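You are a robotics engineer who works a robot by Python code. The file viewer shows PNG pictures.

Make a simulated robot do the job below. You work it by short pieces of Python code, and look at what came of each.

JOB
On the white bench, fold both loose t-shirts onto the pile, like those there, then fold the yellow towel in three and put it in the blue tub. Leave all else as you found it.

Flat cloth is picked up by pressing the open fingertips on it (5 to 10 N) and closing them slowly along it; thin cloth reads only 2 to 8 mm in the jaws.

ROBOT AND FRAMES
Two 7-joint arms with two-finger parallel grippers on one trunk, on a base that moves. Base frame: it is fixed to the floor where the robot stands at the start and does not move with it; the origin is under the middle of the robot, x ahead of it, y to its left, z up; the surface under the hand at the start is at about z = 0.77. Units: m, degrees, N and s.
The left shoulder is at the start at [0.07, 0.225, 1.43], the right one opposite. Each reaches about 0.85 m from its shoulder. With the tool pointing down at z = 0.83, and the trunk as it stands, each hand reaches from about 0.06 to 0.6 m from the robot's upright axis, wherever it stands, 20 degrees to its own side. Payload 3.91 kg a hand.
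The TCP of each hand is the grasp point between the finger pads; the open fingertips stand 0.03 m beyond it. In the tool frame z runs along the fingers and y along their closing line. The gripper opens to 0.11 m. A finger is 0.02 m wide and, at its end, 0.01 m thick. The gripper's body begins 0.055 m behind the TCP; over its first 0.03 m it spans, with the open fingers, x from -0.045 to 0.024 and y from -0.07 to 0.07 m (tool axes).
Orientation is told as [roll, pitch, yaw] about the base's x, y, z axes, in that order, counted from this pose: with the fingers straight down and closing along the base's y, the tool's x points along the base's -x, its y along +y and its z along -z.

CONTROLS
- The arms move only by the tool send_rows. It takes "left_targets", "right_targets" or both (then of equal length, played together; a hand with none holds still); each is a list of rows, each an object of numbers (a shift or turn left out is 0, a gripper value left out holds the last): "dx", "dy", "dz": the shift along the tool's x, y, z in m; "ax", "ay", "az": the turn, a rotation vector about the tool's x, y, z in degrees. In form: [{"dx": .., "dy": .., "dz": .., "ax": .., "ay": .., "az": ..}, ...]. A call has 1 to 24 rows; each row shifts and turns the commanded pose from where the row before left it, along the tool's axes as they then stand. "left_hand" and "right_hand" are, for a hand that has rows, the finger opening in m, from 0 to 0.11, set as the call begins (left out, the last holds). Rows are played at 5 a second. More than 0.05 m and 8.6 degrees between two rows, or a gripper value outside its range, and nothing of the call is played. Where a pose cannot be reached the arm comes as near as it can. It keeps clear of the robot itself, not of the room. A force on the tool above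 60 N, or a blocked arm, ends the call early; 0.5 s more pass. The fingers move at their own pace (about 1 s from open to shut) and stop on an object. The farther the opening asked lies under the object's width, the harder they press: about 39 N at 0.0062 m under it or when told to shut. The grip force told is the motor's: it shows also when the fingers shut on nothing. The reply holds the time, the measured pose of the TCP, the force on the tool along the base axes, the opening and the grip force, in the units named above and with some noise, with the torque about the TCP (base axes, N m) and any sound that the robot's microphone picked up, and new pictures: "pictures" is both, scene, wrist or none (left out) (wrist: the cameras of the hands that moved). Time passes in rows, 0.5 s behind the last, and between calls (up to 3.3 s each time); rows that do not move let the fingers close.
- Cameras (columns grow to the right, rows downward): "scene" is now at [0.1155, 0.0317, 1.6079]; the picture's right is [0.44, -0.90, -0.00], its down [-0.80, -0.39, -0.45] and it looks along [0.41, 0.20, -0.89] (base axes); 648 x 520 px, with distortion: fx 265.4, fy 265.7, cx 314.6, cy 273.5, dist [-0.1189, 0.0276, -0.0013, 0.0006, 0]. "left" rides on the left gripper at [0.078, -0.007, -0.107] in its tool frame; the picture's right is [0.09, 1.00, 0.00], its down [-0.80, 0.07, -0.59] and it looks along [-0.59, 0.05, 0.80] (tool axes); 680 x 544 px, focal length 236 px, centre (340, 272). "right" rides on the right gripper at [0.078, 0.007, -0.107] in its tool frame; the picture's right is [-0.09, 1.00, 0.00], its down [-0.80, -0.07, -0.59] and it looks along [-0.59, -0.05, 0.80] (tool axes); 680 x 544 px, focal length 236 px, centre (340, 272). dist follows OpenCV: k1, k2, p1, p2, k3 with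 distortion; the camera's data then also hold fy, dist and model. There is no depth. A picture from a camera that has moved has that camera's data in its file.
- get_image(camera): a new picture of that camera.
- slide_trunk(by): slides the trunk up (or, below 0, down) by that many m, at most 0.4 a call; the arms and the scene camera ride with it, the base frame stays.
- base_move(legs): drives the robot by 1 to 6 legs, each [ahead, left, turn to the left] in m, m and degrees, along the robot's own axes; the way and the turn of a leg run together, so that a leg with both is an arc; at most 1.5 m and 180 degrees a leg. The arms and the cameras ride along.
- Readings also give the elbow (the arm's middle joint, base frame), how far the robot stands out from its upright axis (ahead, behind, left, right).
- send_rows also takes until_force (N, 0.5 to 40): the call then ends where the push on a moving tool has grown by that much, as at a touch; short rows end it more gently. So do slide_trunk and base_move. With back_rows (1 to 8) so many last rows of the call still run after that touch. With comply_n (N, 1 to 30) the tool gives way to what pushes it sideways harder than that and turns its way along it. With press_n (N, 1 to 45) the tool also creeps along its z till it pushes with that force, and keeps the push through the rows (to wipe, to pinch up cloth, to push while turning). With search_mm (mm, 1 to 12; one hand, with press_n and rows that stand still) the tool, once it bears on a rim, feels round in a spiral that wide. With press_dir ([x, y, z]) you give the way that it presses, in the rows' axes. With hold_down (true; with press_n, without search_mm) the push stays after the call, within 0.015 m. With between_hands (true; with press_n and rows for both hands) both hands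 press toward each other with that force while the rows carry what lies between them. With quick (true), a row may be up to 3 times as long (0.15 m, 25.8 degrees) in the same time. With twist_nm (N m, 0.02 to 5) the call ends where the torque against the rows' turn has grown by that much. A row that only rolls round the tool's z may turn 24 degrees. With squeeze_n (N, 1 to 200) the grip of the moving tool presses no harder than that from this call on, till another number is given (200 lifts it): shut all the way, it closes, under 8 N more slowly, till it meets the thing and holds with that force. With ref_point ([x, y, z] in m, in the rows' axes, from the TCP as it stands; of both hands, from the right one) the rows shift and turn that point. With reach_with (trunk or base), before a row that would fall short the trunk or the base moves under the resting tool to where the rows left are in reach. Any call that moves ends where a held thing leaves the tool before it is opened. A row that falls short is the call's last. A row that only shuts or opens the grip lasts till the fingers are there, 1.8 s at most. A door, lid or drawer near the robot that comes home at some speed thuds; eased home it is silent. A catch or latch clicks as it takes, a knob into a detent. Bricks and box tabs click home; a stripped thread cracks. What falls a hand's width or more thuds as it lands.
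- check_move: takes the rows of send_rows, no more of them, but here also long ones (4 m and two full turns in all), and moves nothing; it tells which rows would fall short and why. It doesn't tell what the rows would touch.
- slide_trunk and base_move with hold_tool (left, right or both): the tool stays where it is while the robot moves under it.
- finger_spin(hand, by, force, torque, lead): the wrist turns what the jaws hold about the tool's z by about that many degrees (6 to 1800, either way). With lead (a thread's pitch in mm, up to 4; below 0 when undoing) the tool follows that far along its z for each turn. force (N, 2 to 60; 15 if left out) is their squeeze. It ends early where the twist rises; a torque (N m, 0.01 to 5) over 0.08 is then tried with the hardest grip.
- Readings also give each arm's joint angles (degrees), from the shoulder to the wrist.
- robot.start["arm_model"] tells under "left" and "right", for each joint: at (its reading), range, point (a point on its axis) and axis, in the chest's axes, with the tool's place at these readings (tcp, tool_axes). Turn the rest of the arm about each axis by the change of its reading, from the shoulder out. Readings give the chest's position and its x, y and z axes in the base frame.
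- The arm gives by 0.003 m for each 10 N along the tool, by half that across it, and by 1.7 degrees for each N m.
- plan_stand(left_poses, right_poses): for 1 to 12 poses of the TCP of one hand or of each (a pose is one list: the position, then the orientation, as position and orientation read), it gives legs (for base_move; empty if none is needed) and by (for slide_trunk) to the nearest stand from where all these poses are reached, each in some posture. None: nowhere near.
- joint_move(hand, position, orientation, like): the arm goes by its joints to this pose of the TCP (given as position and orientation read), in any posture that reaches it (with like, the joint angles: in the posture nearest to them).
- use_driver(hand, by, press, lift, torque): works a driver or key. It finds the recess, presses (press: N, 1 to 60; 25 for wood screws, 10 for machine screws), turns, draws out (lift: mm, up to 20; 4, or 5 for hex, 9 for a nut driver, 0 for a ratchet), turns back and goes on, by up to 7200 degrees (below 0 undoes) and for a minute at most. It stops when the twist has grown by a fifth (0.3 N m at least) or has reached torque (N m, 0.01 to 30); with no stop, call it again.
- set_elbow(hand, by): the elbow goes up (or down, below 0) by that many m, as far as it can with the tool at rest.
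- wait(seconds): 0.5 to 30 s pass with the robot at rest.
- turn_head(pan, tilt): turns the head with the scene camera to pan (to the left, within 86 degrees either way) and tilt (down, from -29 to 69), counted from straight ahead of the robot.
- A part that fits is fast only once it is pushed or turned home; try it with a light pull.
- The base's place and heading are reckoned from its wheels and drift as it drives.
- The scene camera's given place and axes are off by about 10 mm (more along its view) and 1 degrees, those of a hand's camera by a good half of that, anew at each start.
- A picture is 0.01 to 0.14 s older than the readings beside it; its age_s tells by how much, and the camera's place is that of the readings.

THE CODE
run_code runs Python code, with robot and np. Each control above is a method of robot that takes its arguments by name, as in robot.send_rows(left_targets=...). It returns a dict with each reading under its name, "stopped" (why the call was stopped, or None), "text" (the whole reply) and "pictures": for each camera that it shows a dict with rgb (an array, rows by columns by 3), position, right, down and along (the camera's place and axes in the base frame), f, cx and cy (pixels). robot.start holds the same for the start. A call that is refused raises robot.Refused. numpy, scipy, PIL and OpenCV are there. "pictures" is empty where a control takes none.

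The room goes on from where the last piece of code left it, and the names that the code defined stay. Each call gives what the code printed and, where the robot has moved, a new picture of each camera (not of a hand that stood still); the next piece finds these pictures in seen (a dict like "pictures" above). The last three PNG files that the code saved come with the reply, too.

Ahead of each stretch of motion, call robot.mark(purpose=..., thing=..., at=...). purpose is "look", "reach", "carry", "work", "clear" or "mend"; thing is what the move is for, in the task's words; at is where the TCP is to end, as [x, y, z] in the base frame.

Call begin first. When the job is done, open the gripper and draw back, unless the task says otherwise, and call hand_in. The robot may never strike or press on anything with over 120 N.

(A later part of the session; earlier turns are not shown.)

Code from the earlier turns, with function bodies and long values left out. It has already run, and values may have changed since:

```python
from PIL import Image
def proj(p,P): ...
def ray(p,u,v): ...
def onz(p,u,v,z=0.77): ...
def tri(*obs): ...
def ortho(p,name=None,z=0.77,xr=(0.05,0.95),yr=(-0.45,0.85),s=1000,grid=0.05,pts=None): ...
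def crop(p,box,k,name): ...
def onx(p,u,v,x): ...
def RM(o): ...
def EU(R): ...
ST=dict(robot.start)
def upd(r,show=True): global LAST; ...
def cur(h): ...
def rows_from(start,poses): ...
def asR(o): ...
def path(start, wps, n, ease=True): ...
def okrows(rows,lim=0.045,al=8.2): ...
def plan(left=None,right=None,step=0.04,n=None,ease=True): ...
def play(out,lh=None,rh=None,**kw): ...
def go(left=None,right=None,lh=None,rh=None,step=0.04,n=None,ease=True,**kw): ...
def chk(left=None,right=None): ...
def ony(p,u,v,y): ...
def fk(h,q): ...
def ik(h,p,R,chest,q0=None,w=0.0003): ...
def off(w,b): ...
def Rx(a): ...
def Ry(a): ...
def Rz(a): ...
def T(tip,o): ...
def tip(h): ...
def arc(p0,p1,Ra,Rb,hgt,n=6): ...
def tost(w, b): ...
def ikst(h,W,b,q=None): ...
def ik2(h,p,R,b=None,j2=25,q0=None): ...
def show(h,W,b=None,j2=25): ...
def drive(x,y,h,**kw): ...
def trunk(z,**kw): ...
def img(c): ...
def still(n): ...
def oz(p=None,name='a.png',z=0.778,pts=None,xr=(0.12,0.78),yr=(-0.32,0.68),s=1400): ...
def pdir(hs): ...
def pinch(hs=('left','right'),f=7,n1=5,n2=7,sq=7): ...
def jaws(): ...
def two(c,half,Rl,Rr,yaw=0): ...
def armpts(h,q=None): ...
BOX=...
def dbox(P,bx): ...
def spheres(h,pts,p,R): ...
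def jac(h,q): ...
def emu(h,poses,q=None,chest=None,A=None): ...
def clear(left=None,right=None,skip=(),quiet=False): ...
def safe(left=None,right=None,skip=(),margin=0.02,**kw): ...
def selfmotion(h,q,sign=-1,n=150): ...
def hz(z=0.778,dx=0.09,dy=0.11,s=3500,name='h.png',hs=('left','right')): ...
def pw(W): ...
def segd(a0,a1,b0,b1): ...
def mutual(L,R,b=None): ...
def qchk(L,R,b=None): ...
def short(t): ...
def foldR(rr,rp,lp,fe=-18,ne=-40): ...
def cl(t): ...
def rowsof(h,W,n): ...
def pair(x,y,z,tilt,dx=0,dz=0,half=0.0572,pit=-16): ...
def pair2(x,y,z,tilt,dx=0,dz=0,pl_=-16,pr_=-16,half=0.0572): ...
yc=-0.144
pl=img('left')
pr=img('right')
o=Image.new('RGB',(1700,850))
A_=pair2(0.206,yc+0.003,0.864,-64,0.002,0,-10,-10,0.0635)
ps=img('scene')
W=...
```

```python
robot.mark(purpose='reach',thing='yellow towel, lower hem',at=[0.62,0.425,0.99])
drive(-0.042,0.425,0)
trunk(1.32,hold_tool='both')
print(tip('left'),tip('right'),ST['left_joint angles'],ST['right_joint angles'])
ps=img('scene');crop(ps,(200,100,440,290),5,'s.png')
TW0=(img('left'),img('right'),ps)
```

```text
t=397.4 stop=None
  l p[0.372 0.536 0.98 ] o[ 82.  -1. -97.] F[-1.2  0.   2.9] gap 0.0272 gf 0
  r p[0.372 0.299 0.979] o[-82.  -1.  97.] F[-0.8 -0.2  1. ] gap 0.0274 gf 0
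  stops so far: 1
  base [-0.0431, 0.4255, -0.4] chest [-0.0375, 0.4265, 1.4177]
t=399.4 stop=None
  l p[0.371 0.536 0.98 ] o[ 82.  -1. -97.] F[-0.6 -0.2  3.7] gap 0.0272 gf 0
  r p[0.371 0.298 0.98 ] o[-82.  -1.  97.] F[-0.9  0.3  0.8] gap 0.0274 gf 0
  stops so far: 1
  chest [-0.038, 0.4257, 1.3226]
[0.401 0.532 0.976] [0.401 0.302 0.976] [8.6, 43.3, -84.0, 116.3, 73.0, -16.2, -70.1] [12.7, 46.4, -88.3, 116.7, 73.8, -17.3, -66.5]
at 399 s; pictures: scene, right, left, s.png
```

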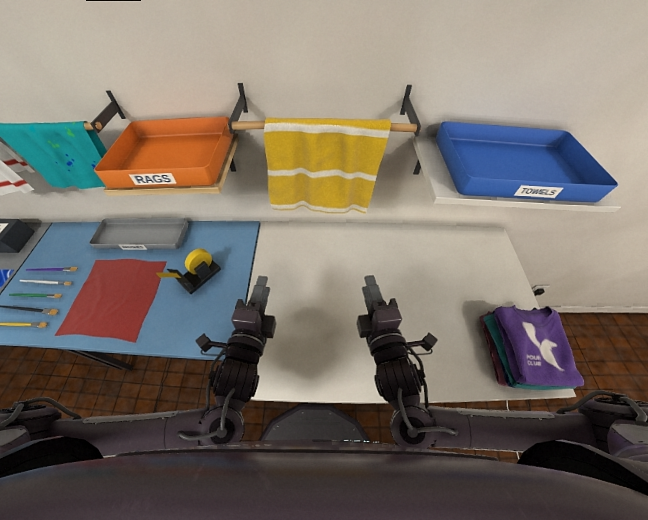

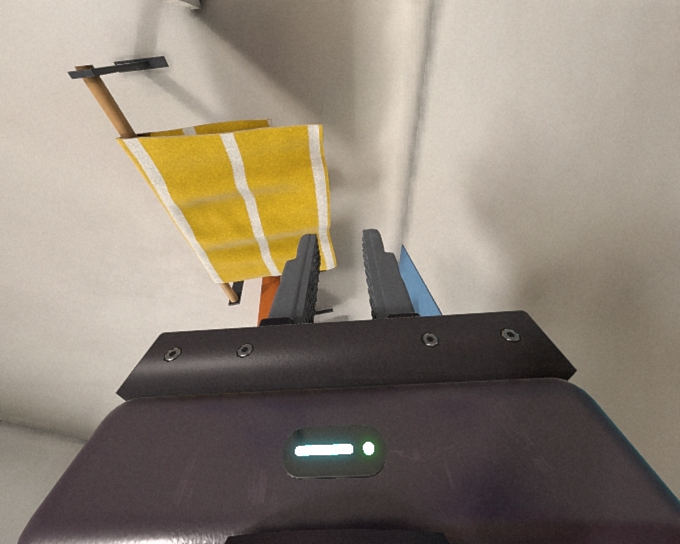

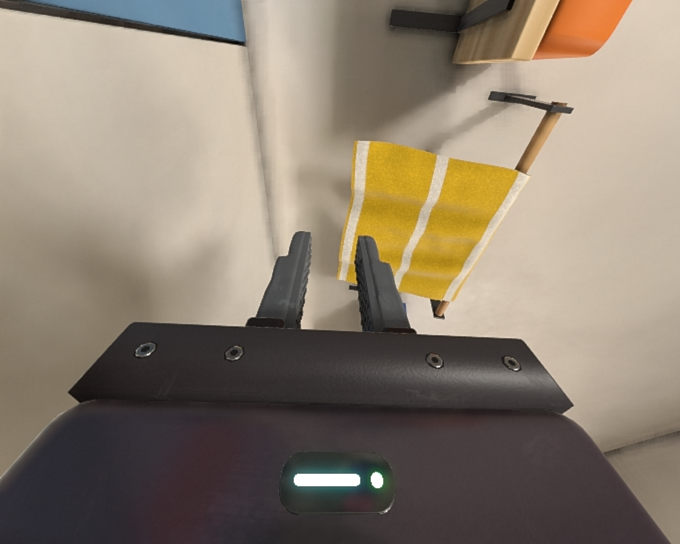

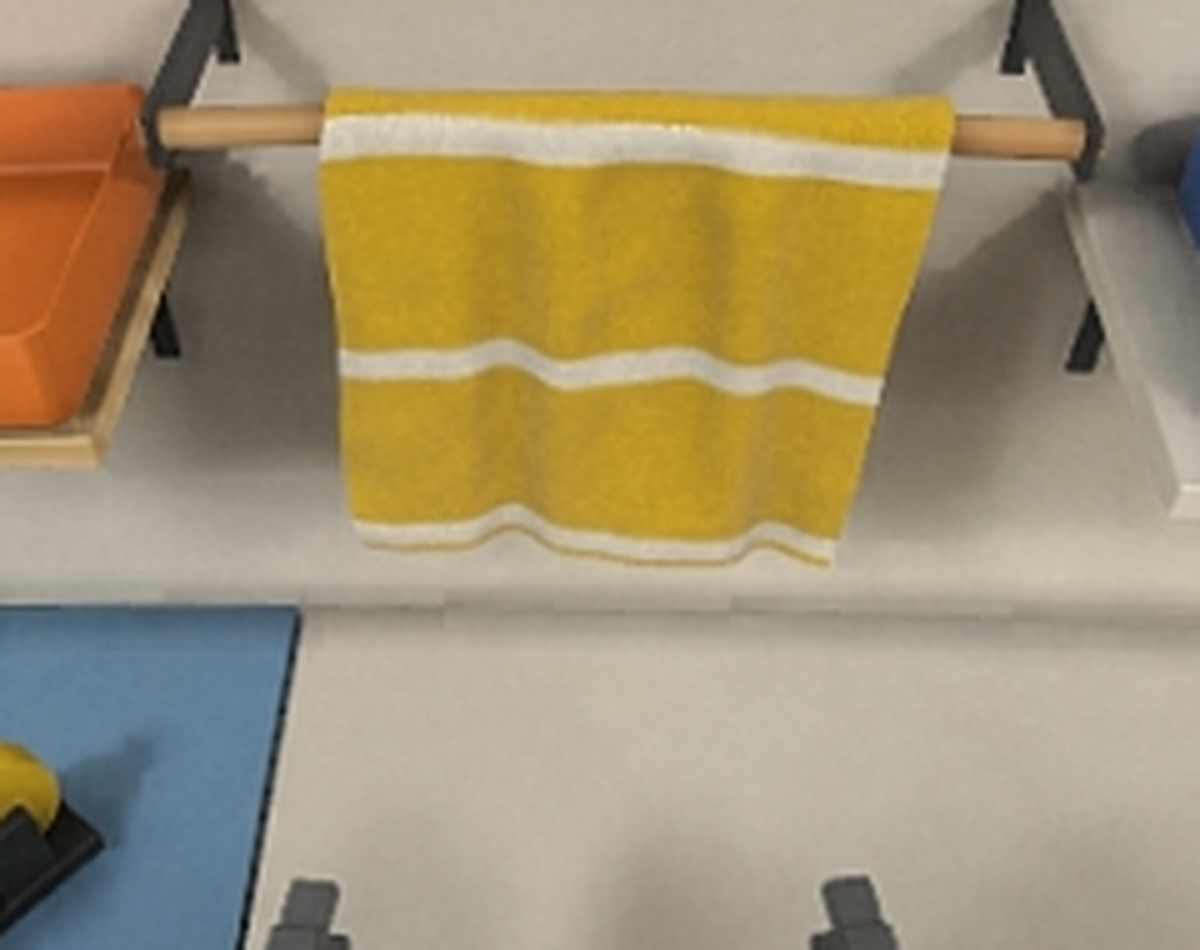

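```python
pl,pr,ps=TW0
print('BL',tri((pl,355,141),(pr,335,269)),tri((pl,355,141),(pr,335,269),(ps,272,209)))
print('BR',tri((pl,338,279),(pr,322,124)),tri((pl,338,279),(pr,322,124),(ps,366,213)))
print('stripe L',tri((pl,443,156),(pr,274,276)),'stripe R',tri((pl,399,287),(pr,227,134)))
print('top L',tri((pl,522,173),(pr,224,282)),'top R',tri((pl,448,300),(pr,128,139)))
print('back R bottom',onx(pr,271,120,0.665),'back stripe',onx(pr,188,128,0.665))
print('rail',tri((pl,558,107),(pr,235,301)),tri((pl,440,314),(pr,84,71)))
```

```text
BL (array([0.631, 0.535, 0.966]), [0.0051, 0.0051]) (array([0.635, 0.538, 0.967]), [0.0074, 0.0039, 0.0043])
BR (array([0.621, 0.276, 0.96 ]), [0.0013, 0.0013]) (array([0.625, 0.275, 0.961]), [0.0028, 0.0017, 0.0024])
stripe L (array([0.636, 0.529, 1.089]), [0.0061, 0.0061]) stripe R (array([0.63 , 0.274, 1.085]), [0.0026, 0.0026])
top L (array([0.635, 0.523, 1.192]), [0.0003, 0.0003]) top R (array([0.625, 0.264, 1.193]), [0.0012, 0.0012])
back R bottom [0.665 0.272 1.028] back stripe [0.665 0.268 1.138]
rail (array([0.65 , 0.596, 1.199]), [0.0028, 0.0028]) (array([0.637, 0.202, 1.202]), [0.0009, 0.0009])
at 399 s; pictures: none, as the robot has not moved
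```

```python
BOX['shelf']=([0.51,-0.33,1.075],[0.8,0.19,1.125]);BOX['rail']=([0.622,0.19,1.185],[0.668,0.64,1.225]);BOX['brR']=([0.62,0.19,1.16],[0.8,0.235,1.25]);BOX['brL']=([0.63,0.585,1.16],[0.8,0.635,1.25]);BOX['ragshelf']=([0.54,0.65,1.0],[0.8,1.1,1.17])
yt=0.4055;ht=0.1095
W=[pair2(x,yt,z,t,0.004,0.005,-4,-4,ht) for x,z,t in[(0.52,0.968,-98),(0.60,0.965,-108),(0.635,0.977,-114),(0.651,0.993,-117)]]
Lw=[w[0] for w in W];Rw=[w[1] for w in W]
print(cl(qchk(Lw,Rw)));print(clear(Lw,Rw,skip=('towel',)))
```

```text
every row is in reach
 clear left {'bench': (0.033, 'j5', 26), 'ragshelf': (0.055, 'cam', 29)} q end [ 35.  -8. -56.  17.  69.  31. -33.]
 clear right {'bench': (0.024, 'j5', 27)} q end [ 34.  -3. -63.  18.  72.  26. -26.]
0.044
at 399 s; pictures: scene
```

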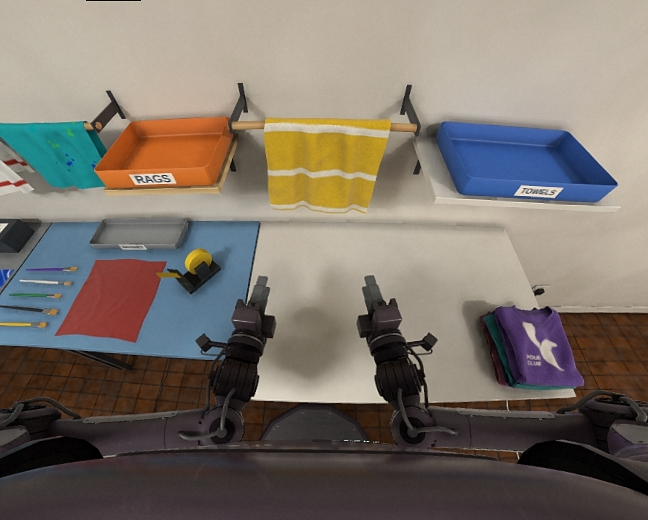

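```python
W=[pair2(x,yt,z,t,0.004,0.005,-4,-4,ht) for x,z,t in[(0.52,0.970,-96),(0.60,0.969,-105),(0.635,0.979,-110),(0.651,0.992,-113)]]
Lw=[w[0] for w in W];Rw=[w[1] for w in W]
r=safe(Lw,Rw,skip=('towel',),n=14,lh=0.066,rh=0.066)
print(tip('left'),tip('right'),armpts('left')[4],armpts('right')[4])
jaws()
```

```text
clear left {'bench': (0.048, 'j5', 27), 'ragshelf': (0.05, 'cam', 29)} q end [ 32.   3. -68.  36.  67.  15. -37.]
 clear right {'bench': (0.04, 'j5', 27)} q end [ 33.   8. -72.  37.  68.  13. -32.]
t=403.3 stop=None
  l p[0.626 0.517 0.982] o[113.   2. -94.] F[-0.1 -1.3  2.9] gap 0.0662 gf 0
  r p[0.622 0.294 0.977] o[-113.    1.   94.] F[-0.7 -0.9  1.2] gap 0.0664 gf 0
  left joints allow a turn about the tool's z of: [160.0, -210.0] | right joints allow a turn about the tool's z of: [260.0, -160.0] | stops so far: 1
[0.653 0.515 0.994] [0.65  0.296 0.988] [0.377 0.519 0.894] [0.374 0.29  0.886]
at 404 s; pictures: scene, right, left, j.png
```

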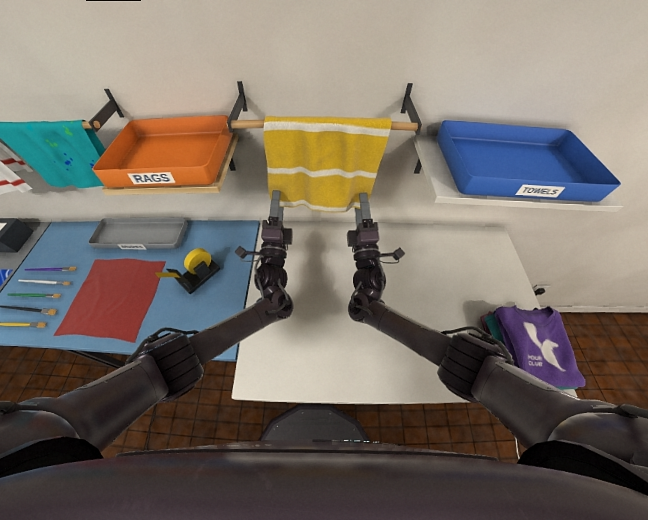

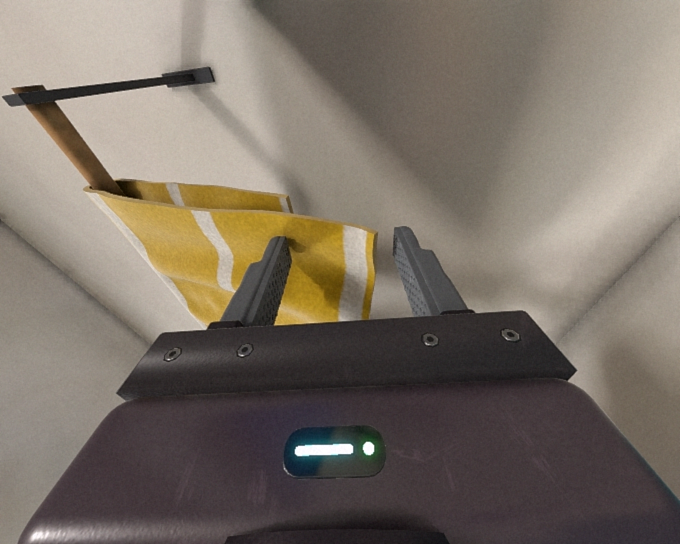

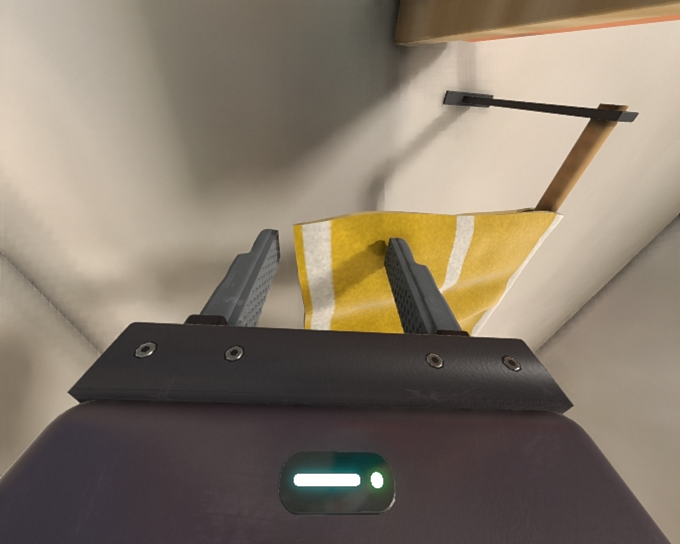

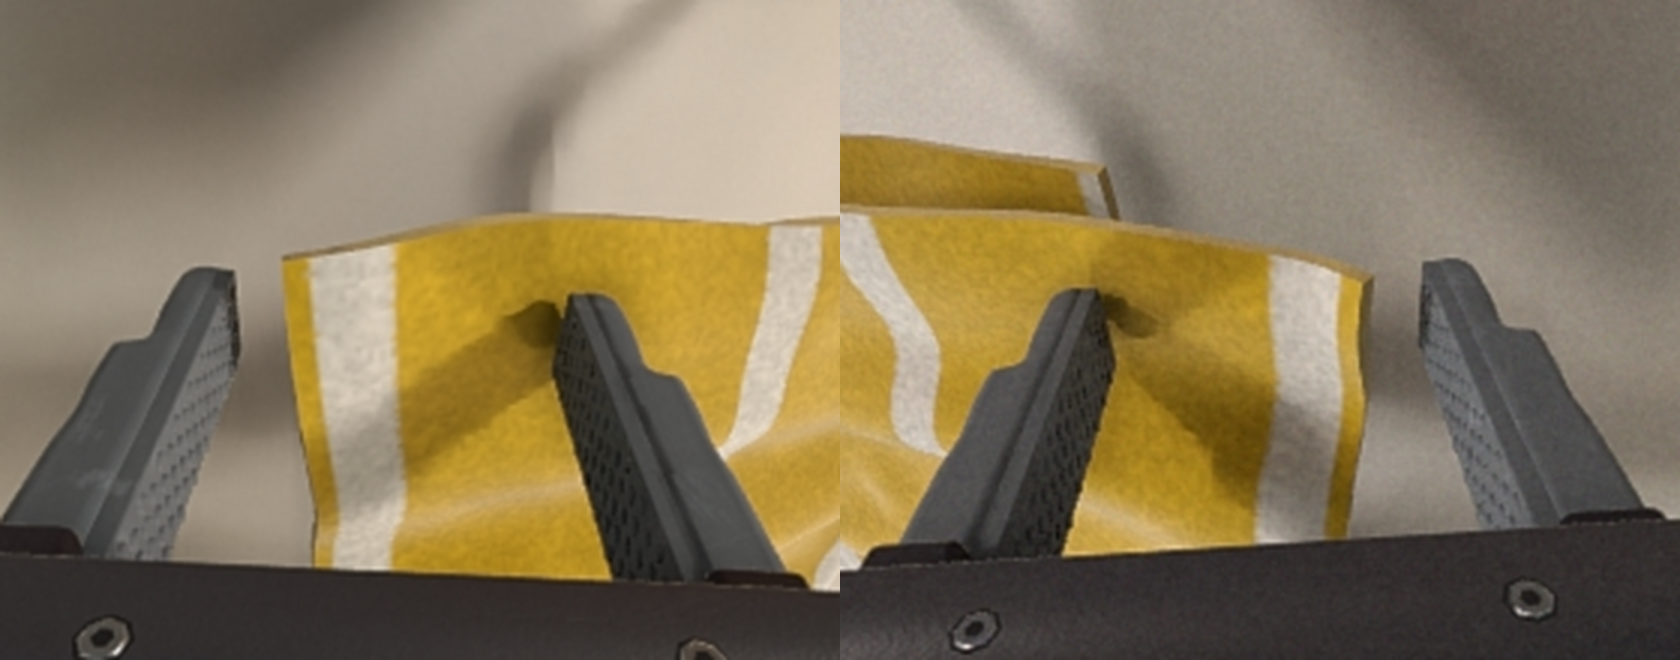

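```python
pl=img('left');pr=img('right');ps=img('scene');crop(ps,(250,170,400,250),8,'s.png')
print(ony(pl,294,225,0.537),ony(pr,377,233,0.277),onz(pl,294,225,0.967),onz(pr,377,233,0.961))
for h in('left','right'):
    p,Rm=cur(h);print([ (tip(h)+Rm[:,1]*s*0.033).round(3) for s in(1,-1)])
```

```text
[0.646 0.537 0.961] [0.639 0.277 0.959] [0.672 0.522 0.967] [0.645 0.281 0.961]
[array([0.64 , 0.515, 1.024]), array([0.666, 0.515, 0.963])]
[array([0.662, 0.296, 0.958]), array([0.637, 0.296, 1.019])]
at 404 s; pictures: s.png
```

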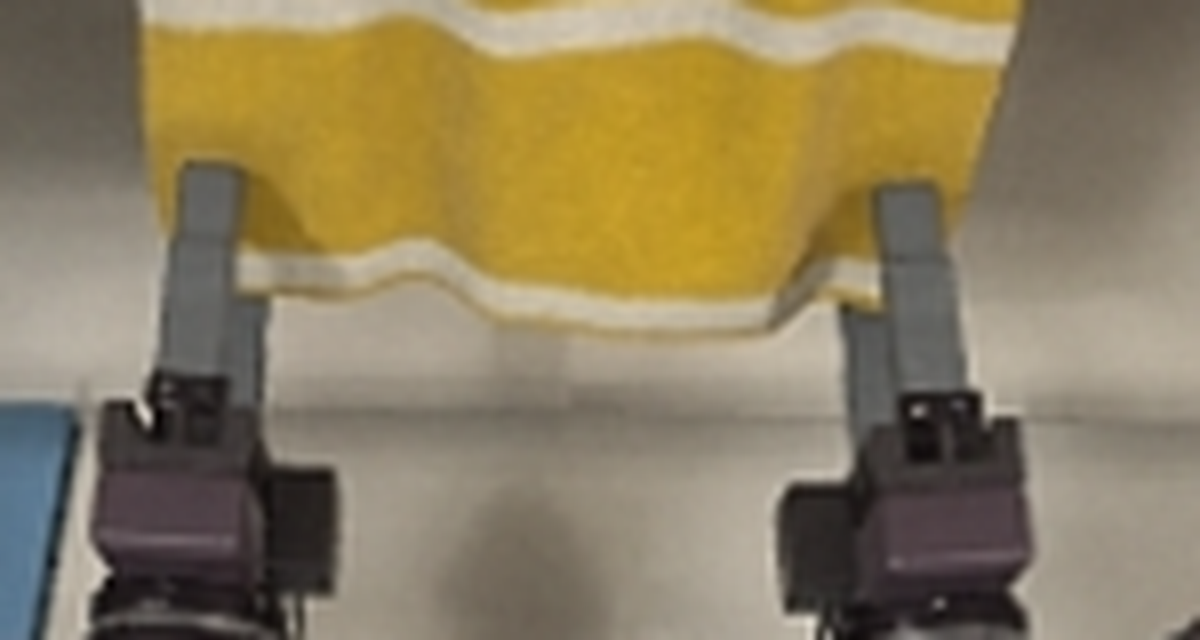

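```python
upd(robot.send_rows(left_targets=still(8),right_targets=still(8),left_hand=0.0,right_hand=0.0,squeeze_n=15))
jaws()
```

```text
t=409.2 stop=None
  l p[0.626 0.517 0.982] o[113.   2. -94.] F[ 1.9 -0.9  2.2] gap 0.0064 gf 18
  r p[0.622 0.295 0.977] o[-113.    2.   94.] F[-0.9 -1.6  0.5] gap 0.0031 gf 18
  left joints allow a turn about the tool's z of: [160.0, -210.0] | right joints allow a turn about the tool's z of: [260.0, -160.0] | stops so far: 1
at 409 s; pictures: scene, right, left, j.png
```

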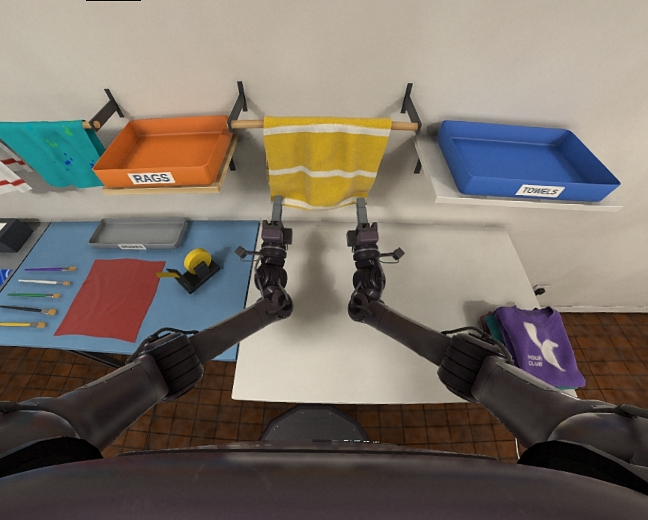

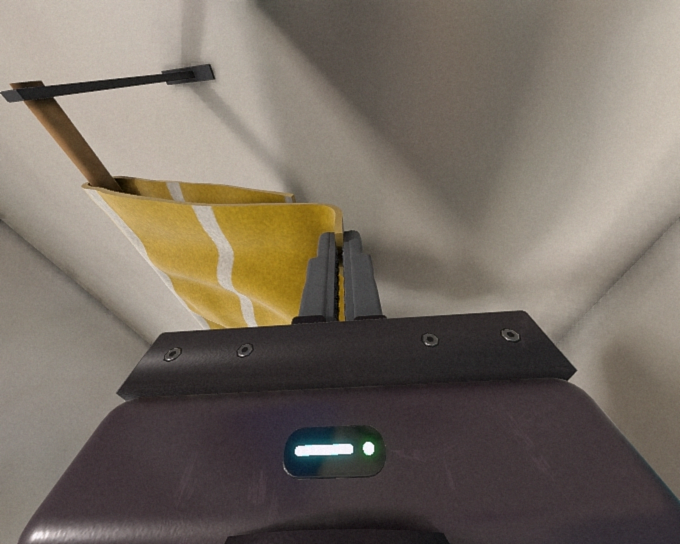

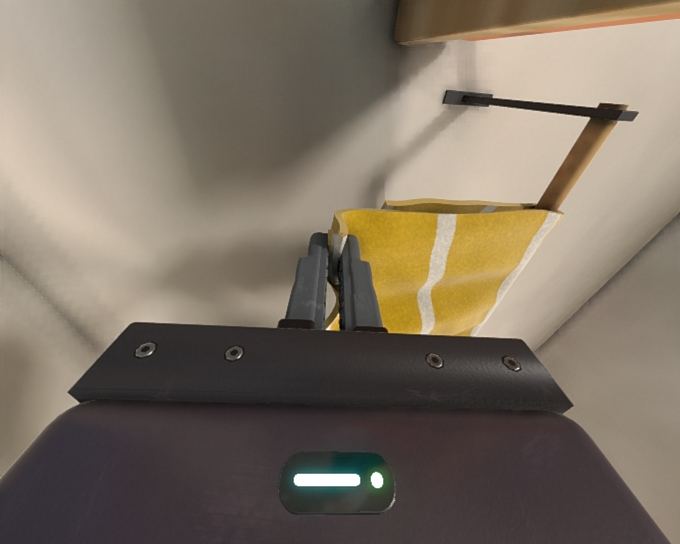

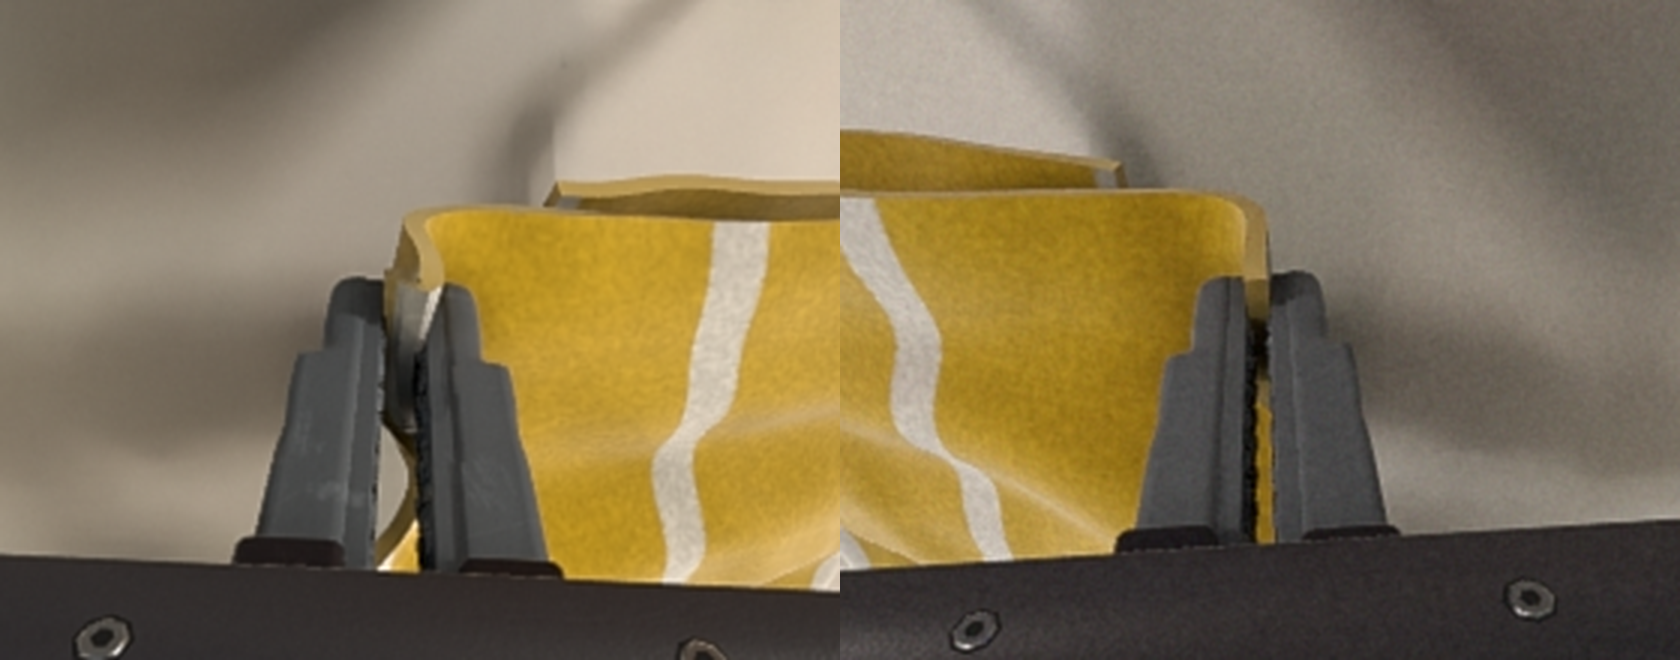

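```python
W1=[pair2(x,yt,z,t,0.003,0.003,-4,-4,h_) for x,z,t,h_ in[(0.62,1.015,-109,0.1095),(0.585,1.07,-103,0.11),(0.57,1.15,-94,0.11)]]
print(cl(qchk([w[0] for w in W1],[w[1] for w in W1])));print(clear([w[0] for w in W1],[w[1] for w in W1],skip=('towel',)))
W2=[pair2(x,yt,z,t,0.002,0.0,-4,-4,0.11) for x,z,t in[(0.39,1.27,-94),(0.34,1.31,-85),(0.28,1.34,-75),(0.40,1.27,-65),(0.50,1.22,-60)]]
print(cl(qchk([w[0] for w in W2],[w[1] for w in W2],(-0.22,0.41,0,1.44))))
show('left',[w[0] for w in W2],(-0.22,0.41,0,1.44),j2=45)
```

```text
every row is in reach
 clear left {'bench': (0.057, 'j5', 0), 'ragshelf': (0.043, 'cam', 4)} q end [ 29.  35. -66. 113.  57. -32. -72.]
 clear right {'shelf': (0.04, 'cam', 19), 'bench': (0.049, 'j5', 0)} q end [ 32.  43. -69. 115.  55. -32. -64.]
0.04
every row is in reach
l [ 34.  39. -71. 112.  57. -34. -66.] 0.0 elbow [-0.011  0.808  1.24 ] wrist [0.172 0.531 1.255]
l [ 33.  41. -68. 128.  61. -51. -78.] 0.0 elbow [-0.015  0.817  1.245] wrist [0.122 0.531 1.329]
l [  95.   44. -124.  140.   80.  -84.  -57.] 0.0049 elbow [0.075 0.831 1.451] wrist [0.073 0.528 1.396]
l [ 44.  42. -48. 117. -26. -66.  -6.] 0.0 elbow [0.019 0.823 1.281] wrist [0.202 0.531 1.363]
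l [ 74.  37. -81.  91. -30. -47.  17.] 0.0 elbow [0.089 0.801 1.375] wrist [0.311 0.531 1.33 ]
at 409 s; pictures: scene
```

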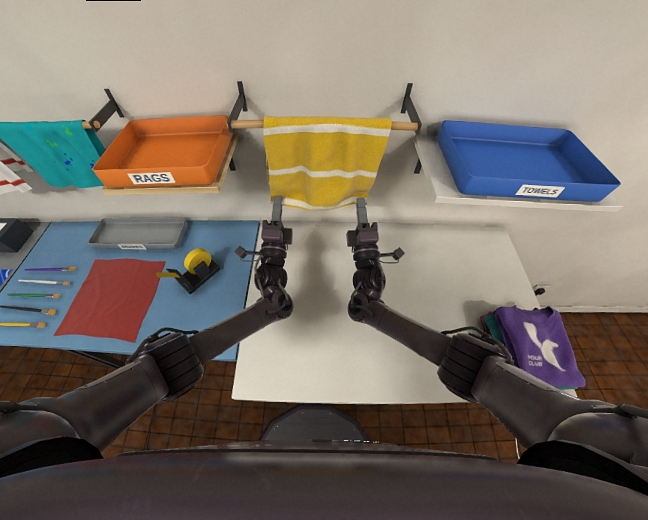

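```python
robot.mark(purpose='carry',thing='yellow towel off the rail',at=[0.29,0.405,1.31])
W1=[pair2(x,yt,z,t,0.003,0.003,-4,-4,h_) for x,z,t,h_ in[(0.61,1.01,-109,0.1095),(0.55,1.07,-102,0.11),(0.52,1.15,-93,0.111)]]
r=safe([w[0] for w in W1],[w[1] for w in W1],skip=('towel',),n=10,lh=0.0,rh=0.0,squeeze_n=28)
trunk(1.44)
drive(-0.22,0.415,0)
print(tip('left'),tip('right'))
ps=img('scene');crop(ps,(180,90,460,340),4.5,'s.png')
```

```text
clear left {'bench': (0.056, 'j5', 0), 'ragshelf': (0.048, 'cam', 2)} q end [ 24.  37. -69. 122.  65. -31. -80.]
 clear right {'bench': (0.049, 'j5', 0)} q end [ 27.  46. -72. 124.  63. -32. -72.]
t=412.7 stop=None
  l p[0.491 0.518 1.15 ] o[ 93.   0. -94.] F[ 0.6 -2.   1.5] gap 0.0059 gf 21
  r p[0.488 0.292 1.146] o[-93.   0.  94.] F[-0.6 -1.5  0.8] gap 0.0029 gf 23
  left joints allow a turn about the tool's z of: [100.0, -280.0] | right joints allow a turn about the tool's z of: [270.0, -100.0] | stops so far: 1
t=414.8 stop=None
  l p[0.491 0.518 1.27 ] o[ 93.   0. -94.] F[ 0.8 -1.4  1. ] gap 0.0059 gf 22
  r p[0.488 0.292 1.266] o[-93.   0.  94.] F[-2.   0.5  0. ] gap 0.0029 gf 22
  stops so far: 1
  chest [-0.036, 0.4255, 1.439]
t=417.0 stop=None
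  l p[0.31  0.514 1.271] o[ 93.   0. -93.] F[ 0.8 -3.2  0.7] gap 0.0059 gf 21
  r p[0.309 0.288 1.267] o[-93.   0.  94.] F[-2.3 -0.5  0.1] gap 0.0029 gf 22
  stops so far: 1
  base [-0.2151, 0.4159, 0.0] chest [-0.217, 0.4175, 1.4391]
[0.34  0.512 1.272] [0.339 0.291 1.268]
at 418 s; pictures: scene, right, left, s.png
```

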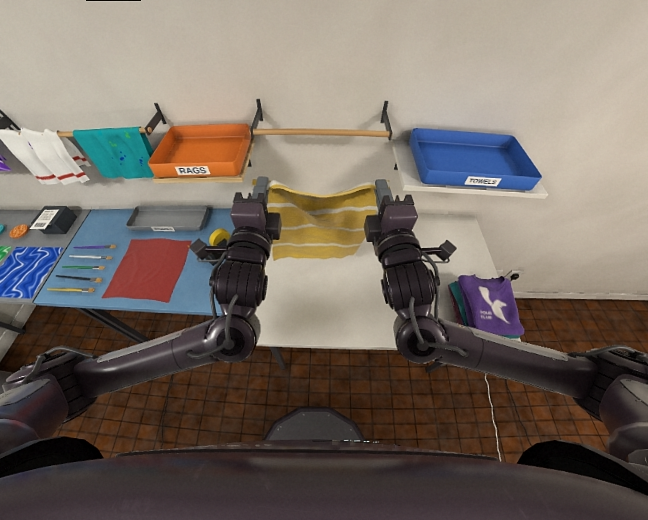

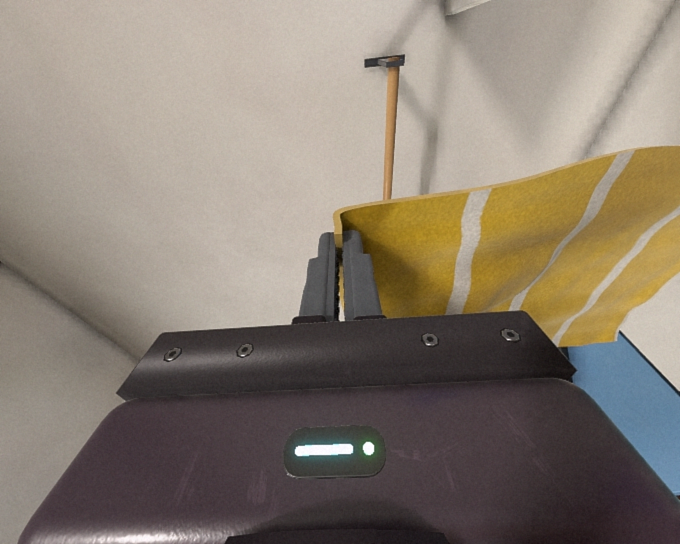

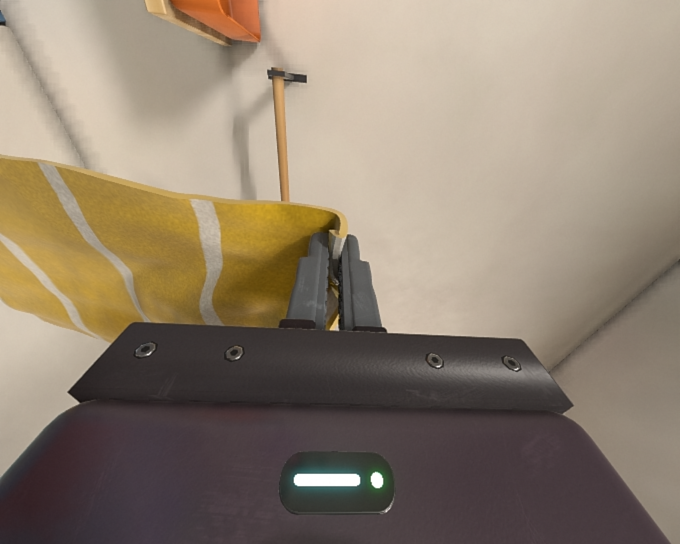

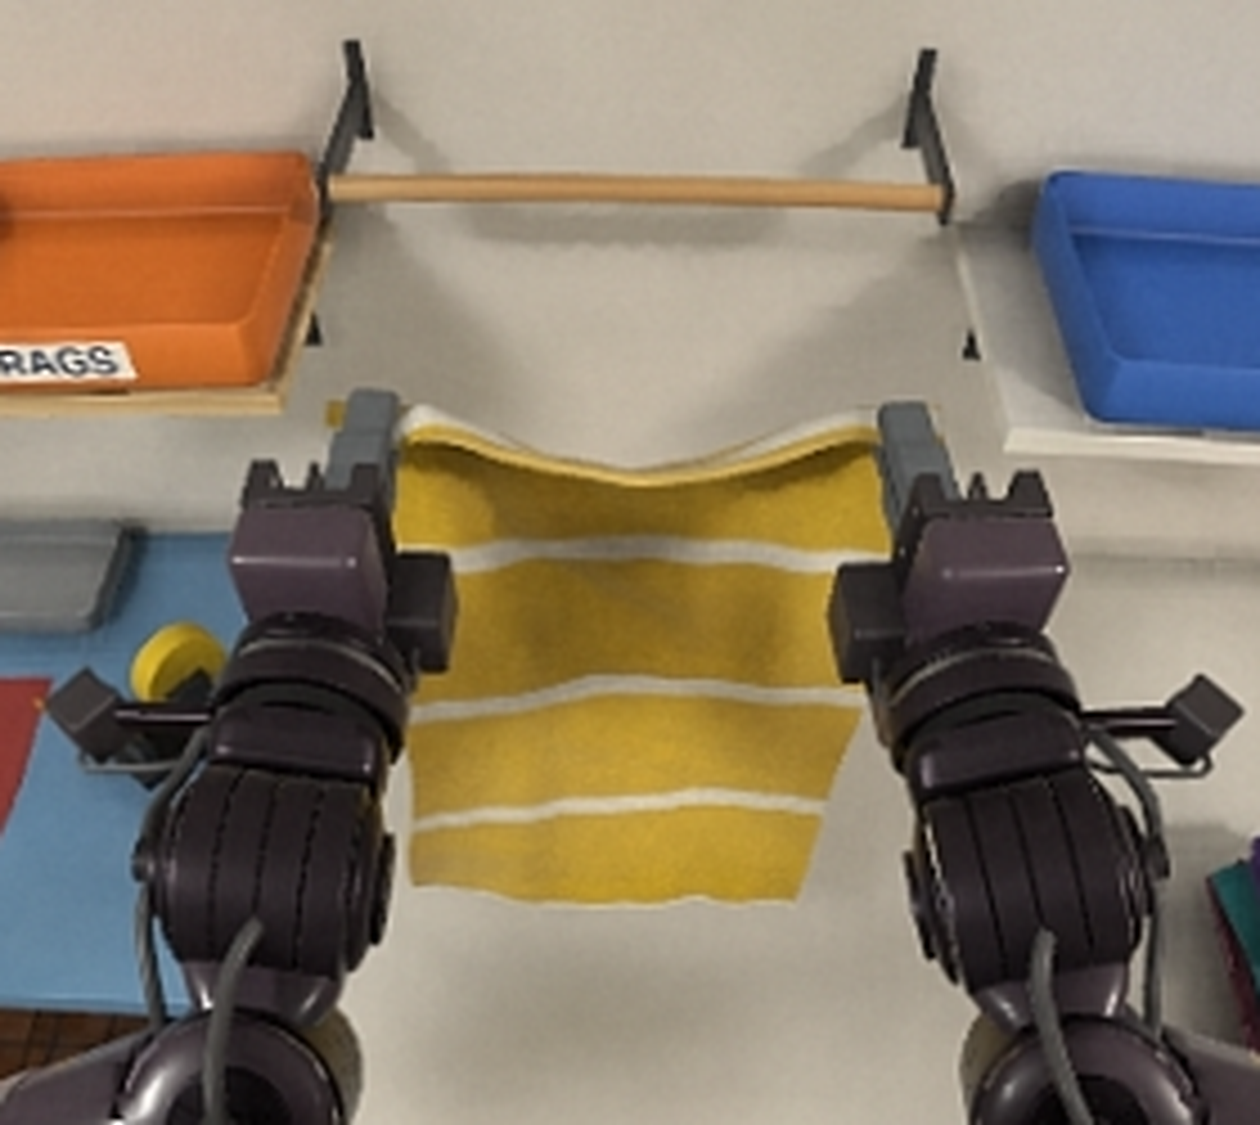

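```python
del BOX['towel']
robot.mark(purpose='work',thing='yellow towel: lay it on the bench',at=[0.19,0.41,0.94])
yt=0.408
W=[pair2(x,yt,z,t,0.003,0.002,-4,-4,0.1135) for x,z,t in[(0.44,1.25,-74),(0.495,1.222,-62),(0.482,1.185,-57),(0.41,1.112,-52),(0.32,1.025,-45),(0.245,0.955,-38),(0.212,0.922,-33)]]
Lw=[w[0] for w in W];Rw=[w[1] for w in W]
print(cl(qchk(Lw,Rw)));print(clear(Lw,Rw))
ps=img('scene');print(ony(ps,272,286,0.535),ony(ps,357,291,0.27));crop(ps,(180,90,460,340),4.5,'s.png')
```

```text
every row is in reach
 clear left {} q end [  1.  36. -51. 107.   7. -57. -37.]
 clear right {} q end [  7.  43. -58. 109.   2. -56. -25.]
0.156
[0.266 0.535 0.986] [0.346 0.27  0.806]
at 419 s; pictures: scene, s.png
```

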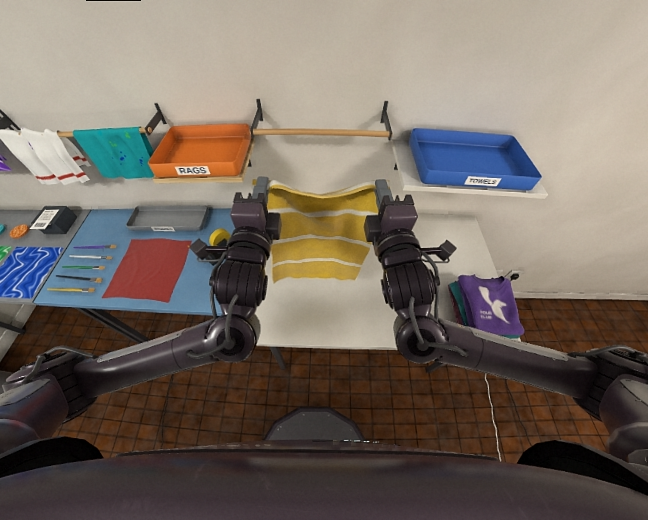

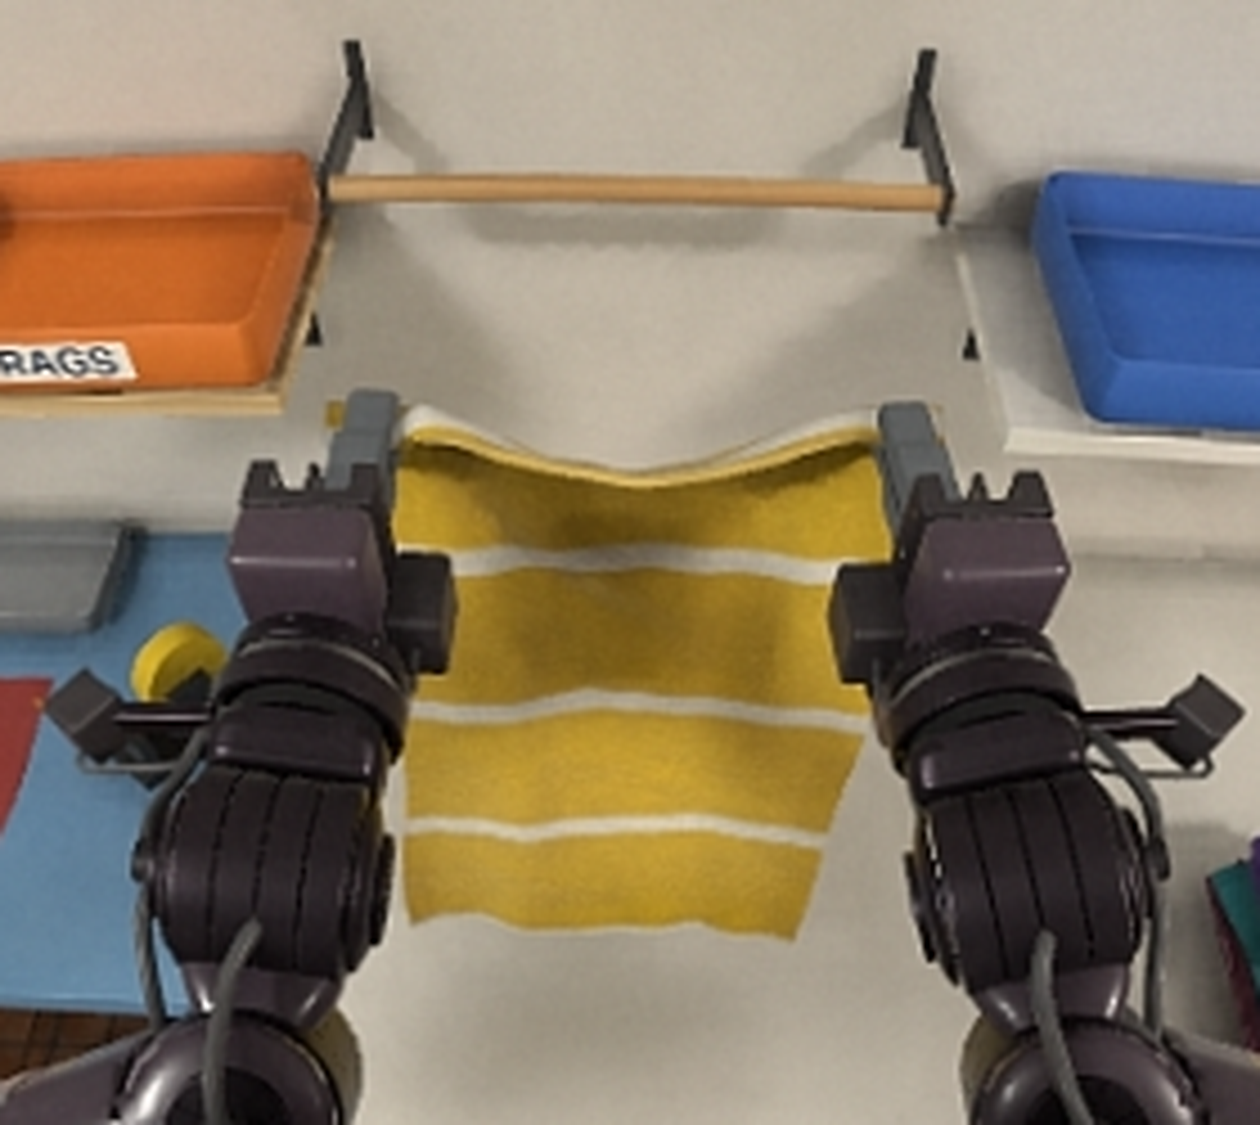

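```python
W=[pair2(x,yt,z,t,0.003,0.002,-4,-4,0.1135) for x,z,t in[(0.43,1.25,-74),(0.505,1.228,-60)]]
r=safe([w[0] for w in W],[w[1] for w in W],n=12,lh=0.0,rh=0.0,squeeze_n=28)
ps=img('scene');crop(ps,(180,90,460,340),4.5,'s.png')
```

```text
clear left {} q end [ 36.  18. -31.  92.  -9. -60. -47.]
 clear right {} q end [ 39.  25. -35.  93. -18. -58. -33.]
t=425.7 stop=None
  l p[0.482 0.524 1.244] o[ 60.  -2. -93.] F[ 1.6 -0.7  1.9] gap 0.0046 gf 23
  r p[0.479 0.293 1.242] o[-60.  -2.  93.] F[-0.6  0.   0.7] gap 0.0029 gf 22
  left joints allow a turn about the tool's z of: [240.0, -90.0] | right joints allow a turn about the tool's z of: [120.0, -240.0] | stops so far: 1
at 426 s; pictures: scene, right, left, s.png
```

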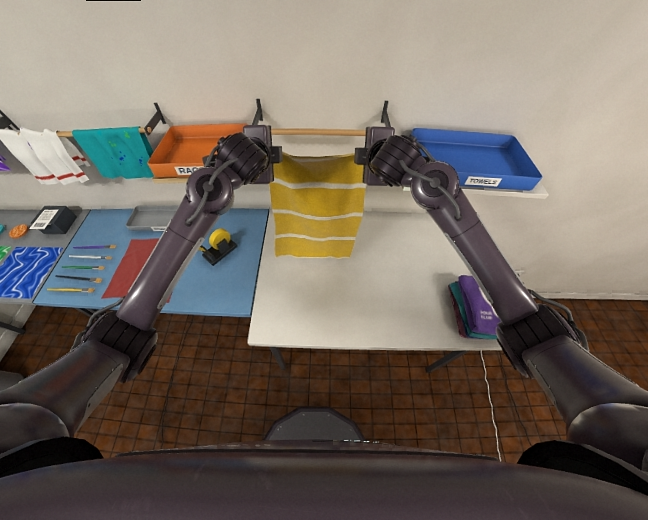

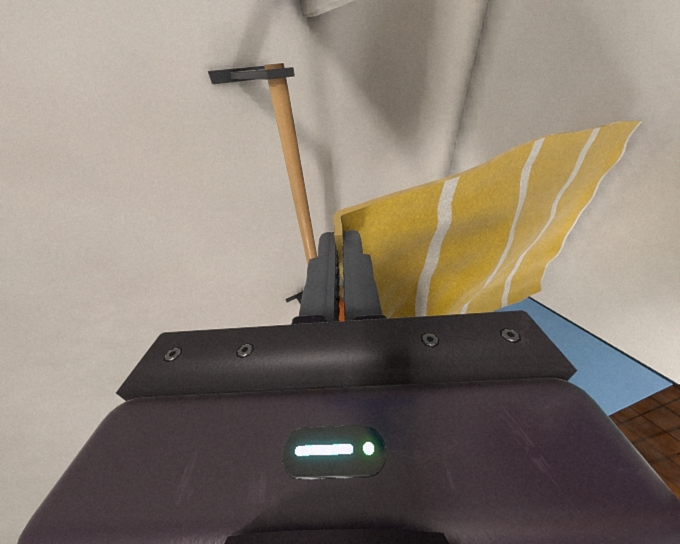

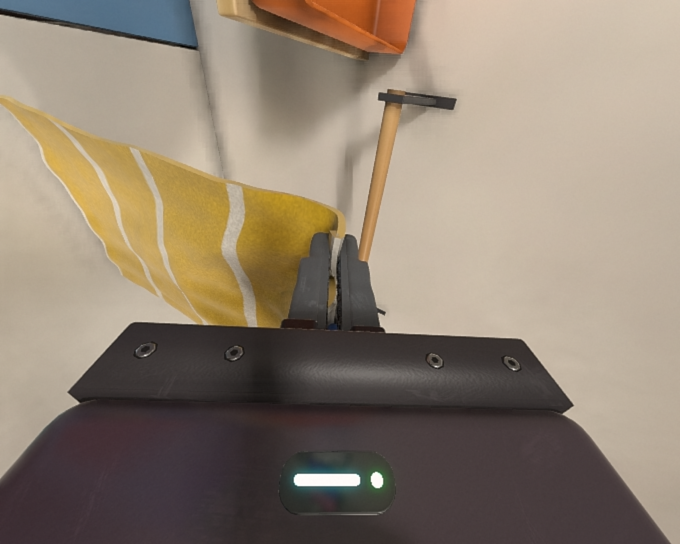

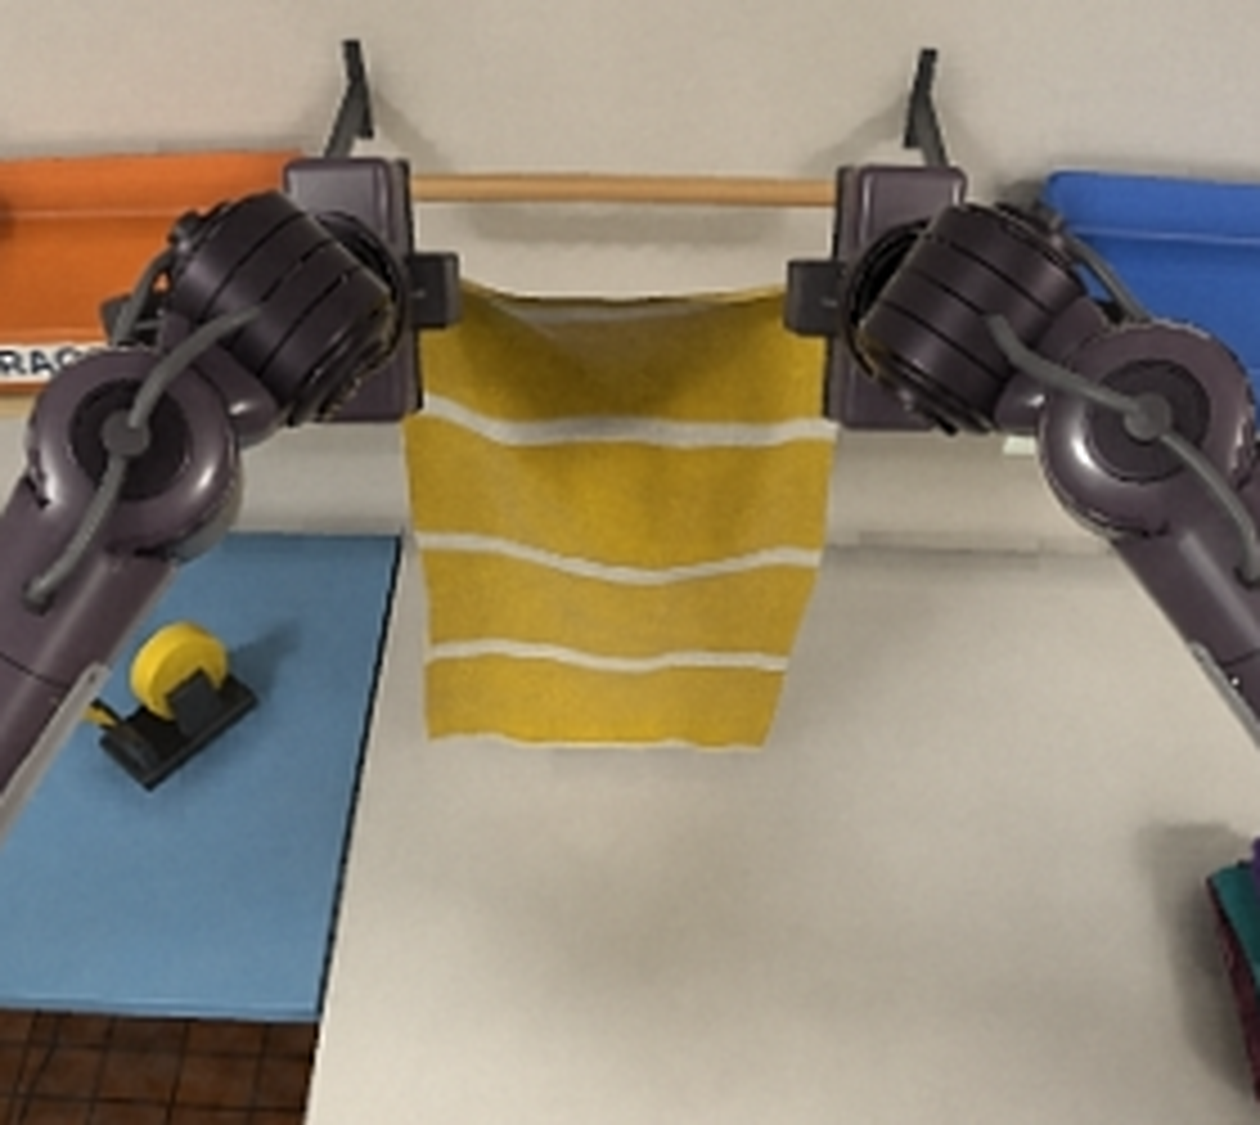

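```python
a,b=seen['left'],seen['right']
print(tri((a,1,96),(b,542,289)),tri((a,122,274),(b,641,122)));print(tip('left'),tip('right'))
jaws()
```

```text
(array([0.481, 0.555, 0.819]), [0.0022, 0.0022]) (array([0.49 , 0.288, 0.8  ]), [0.0061, 0.0061])
[0.507 0.522 1.229] [0.505 0.295 1.227]
at 429 s; pictures: j.png
```

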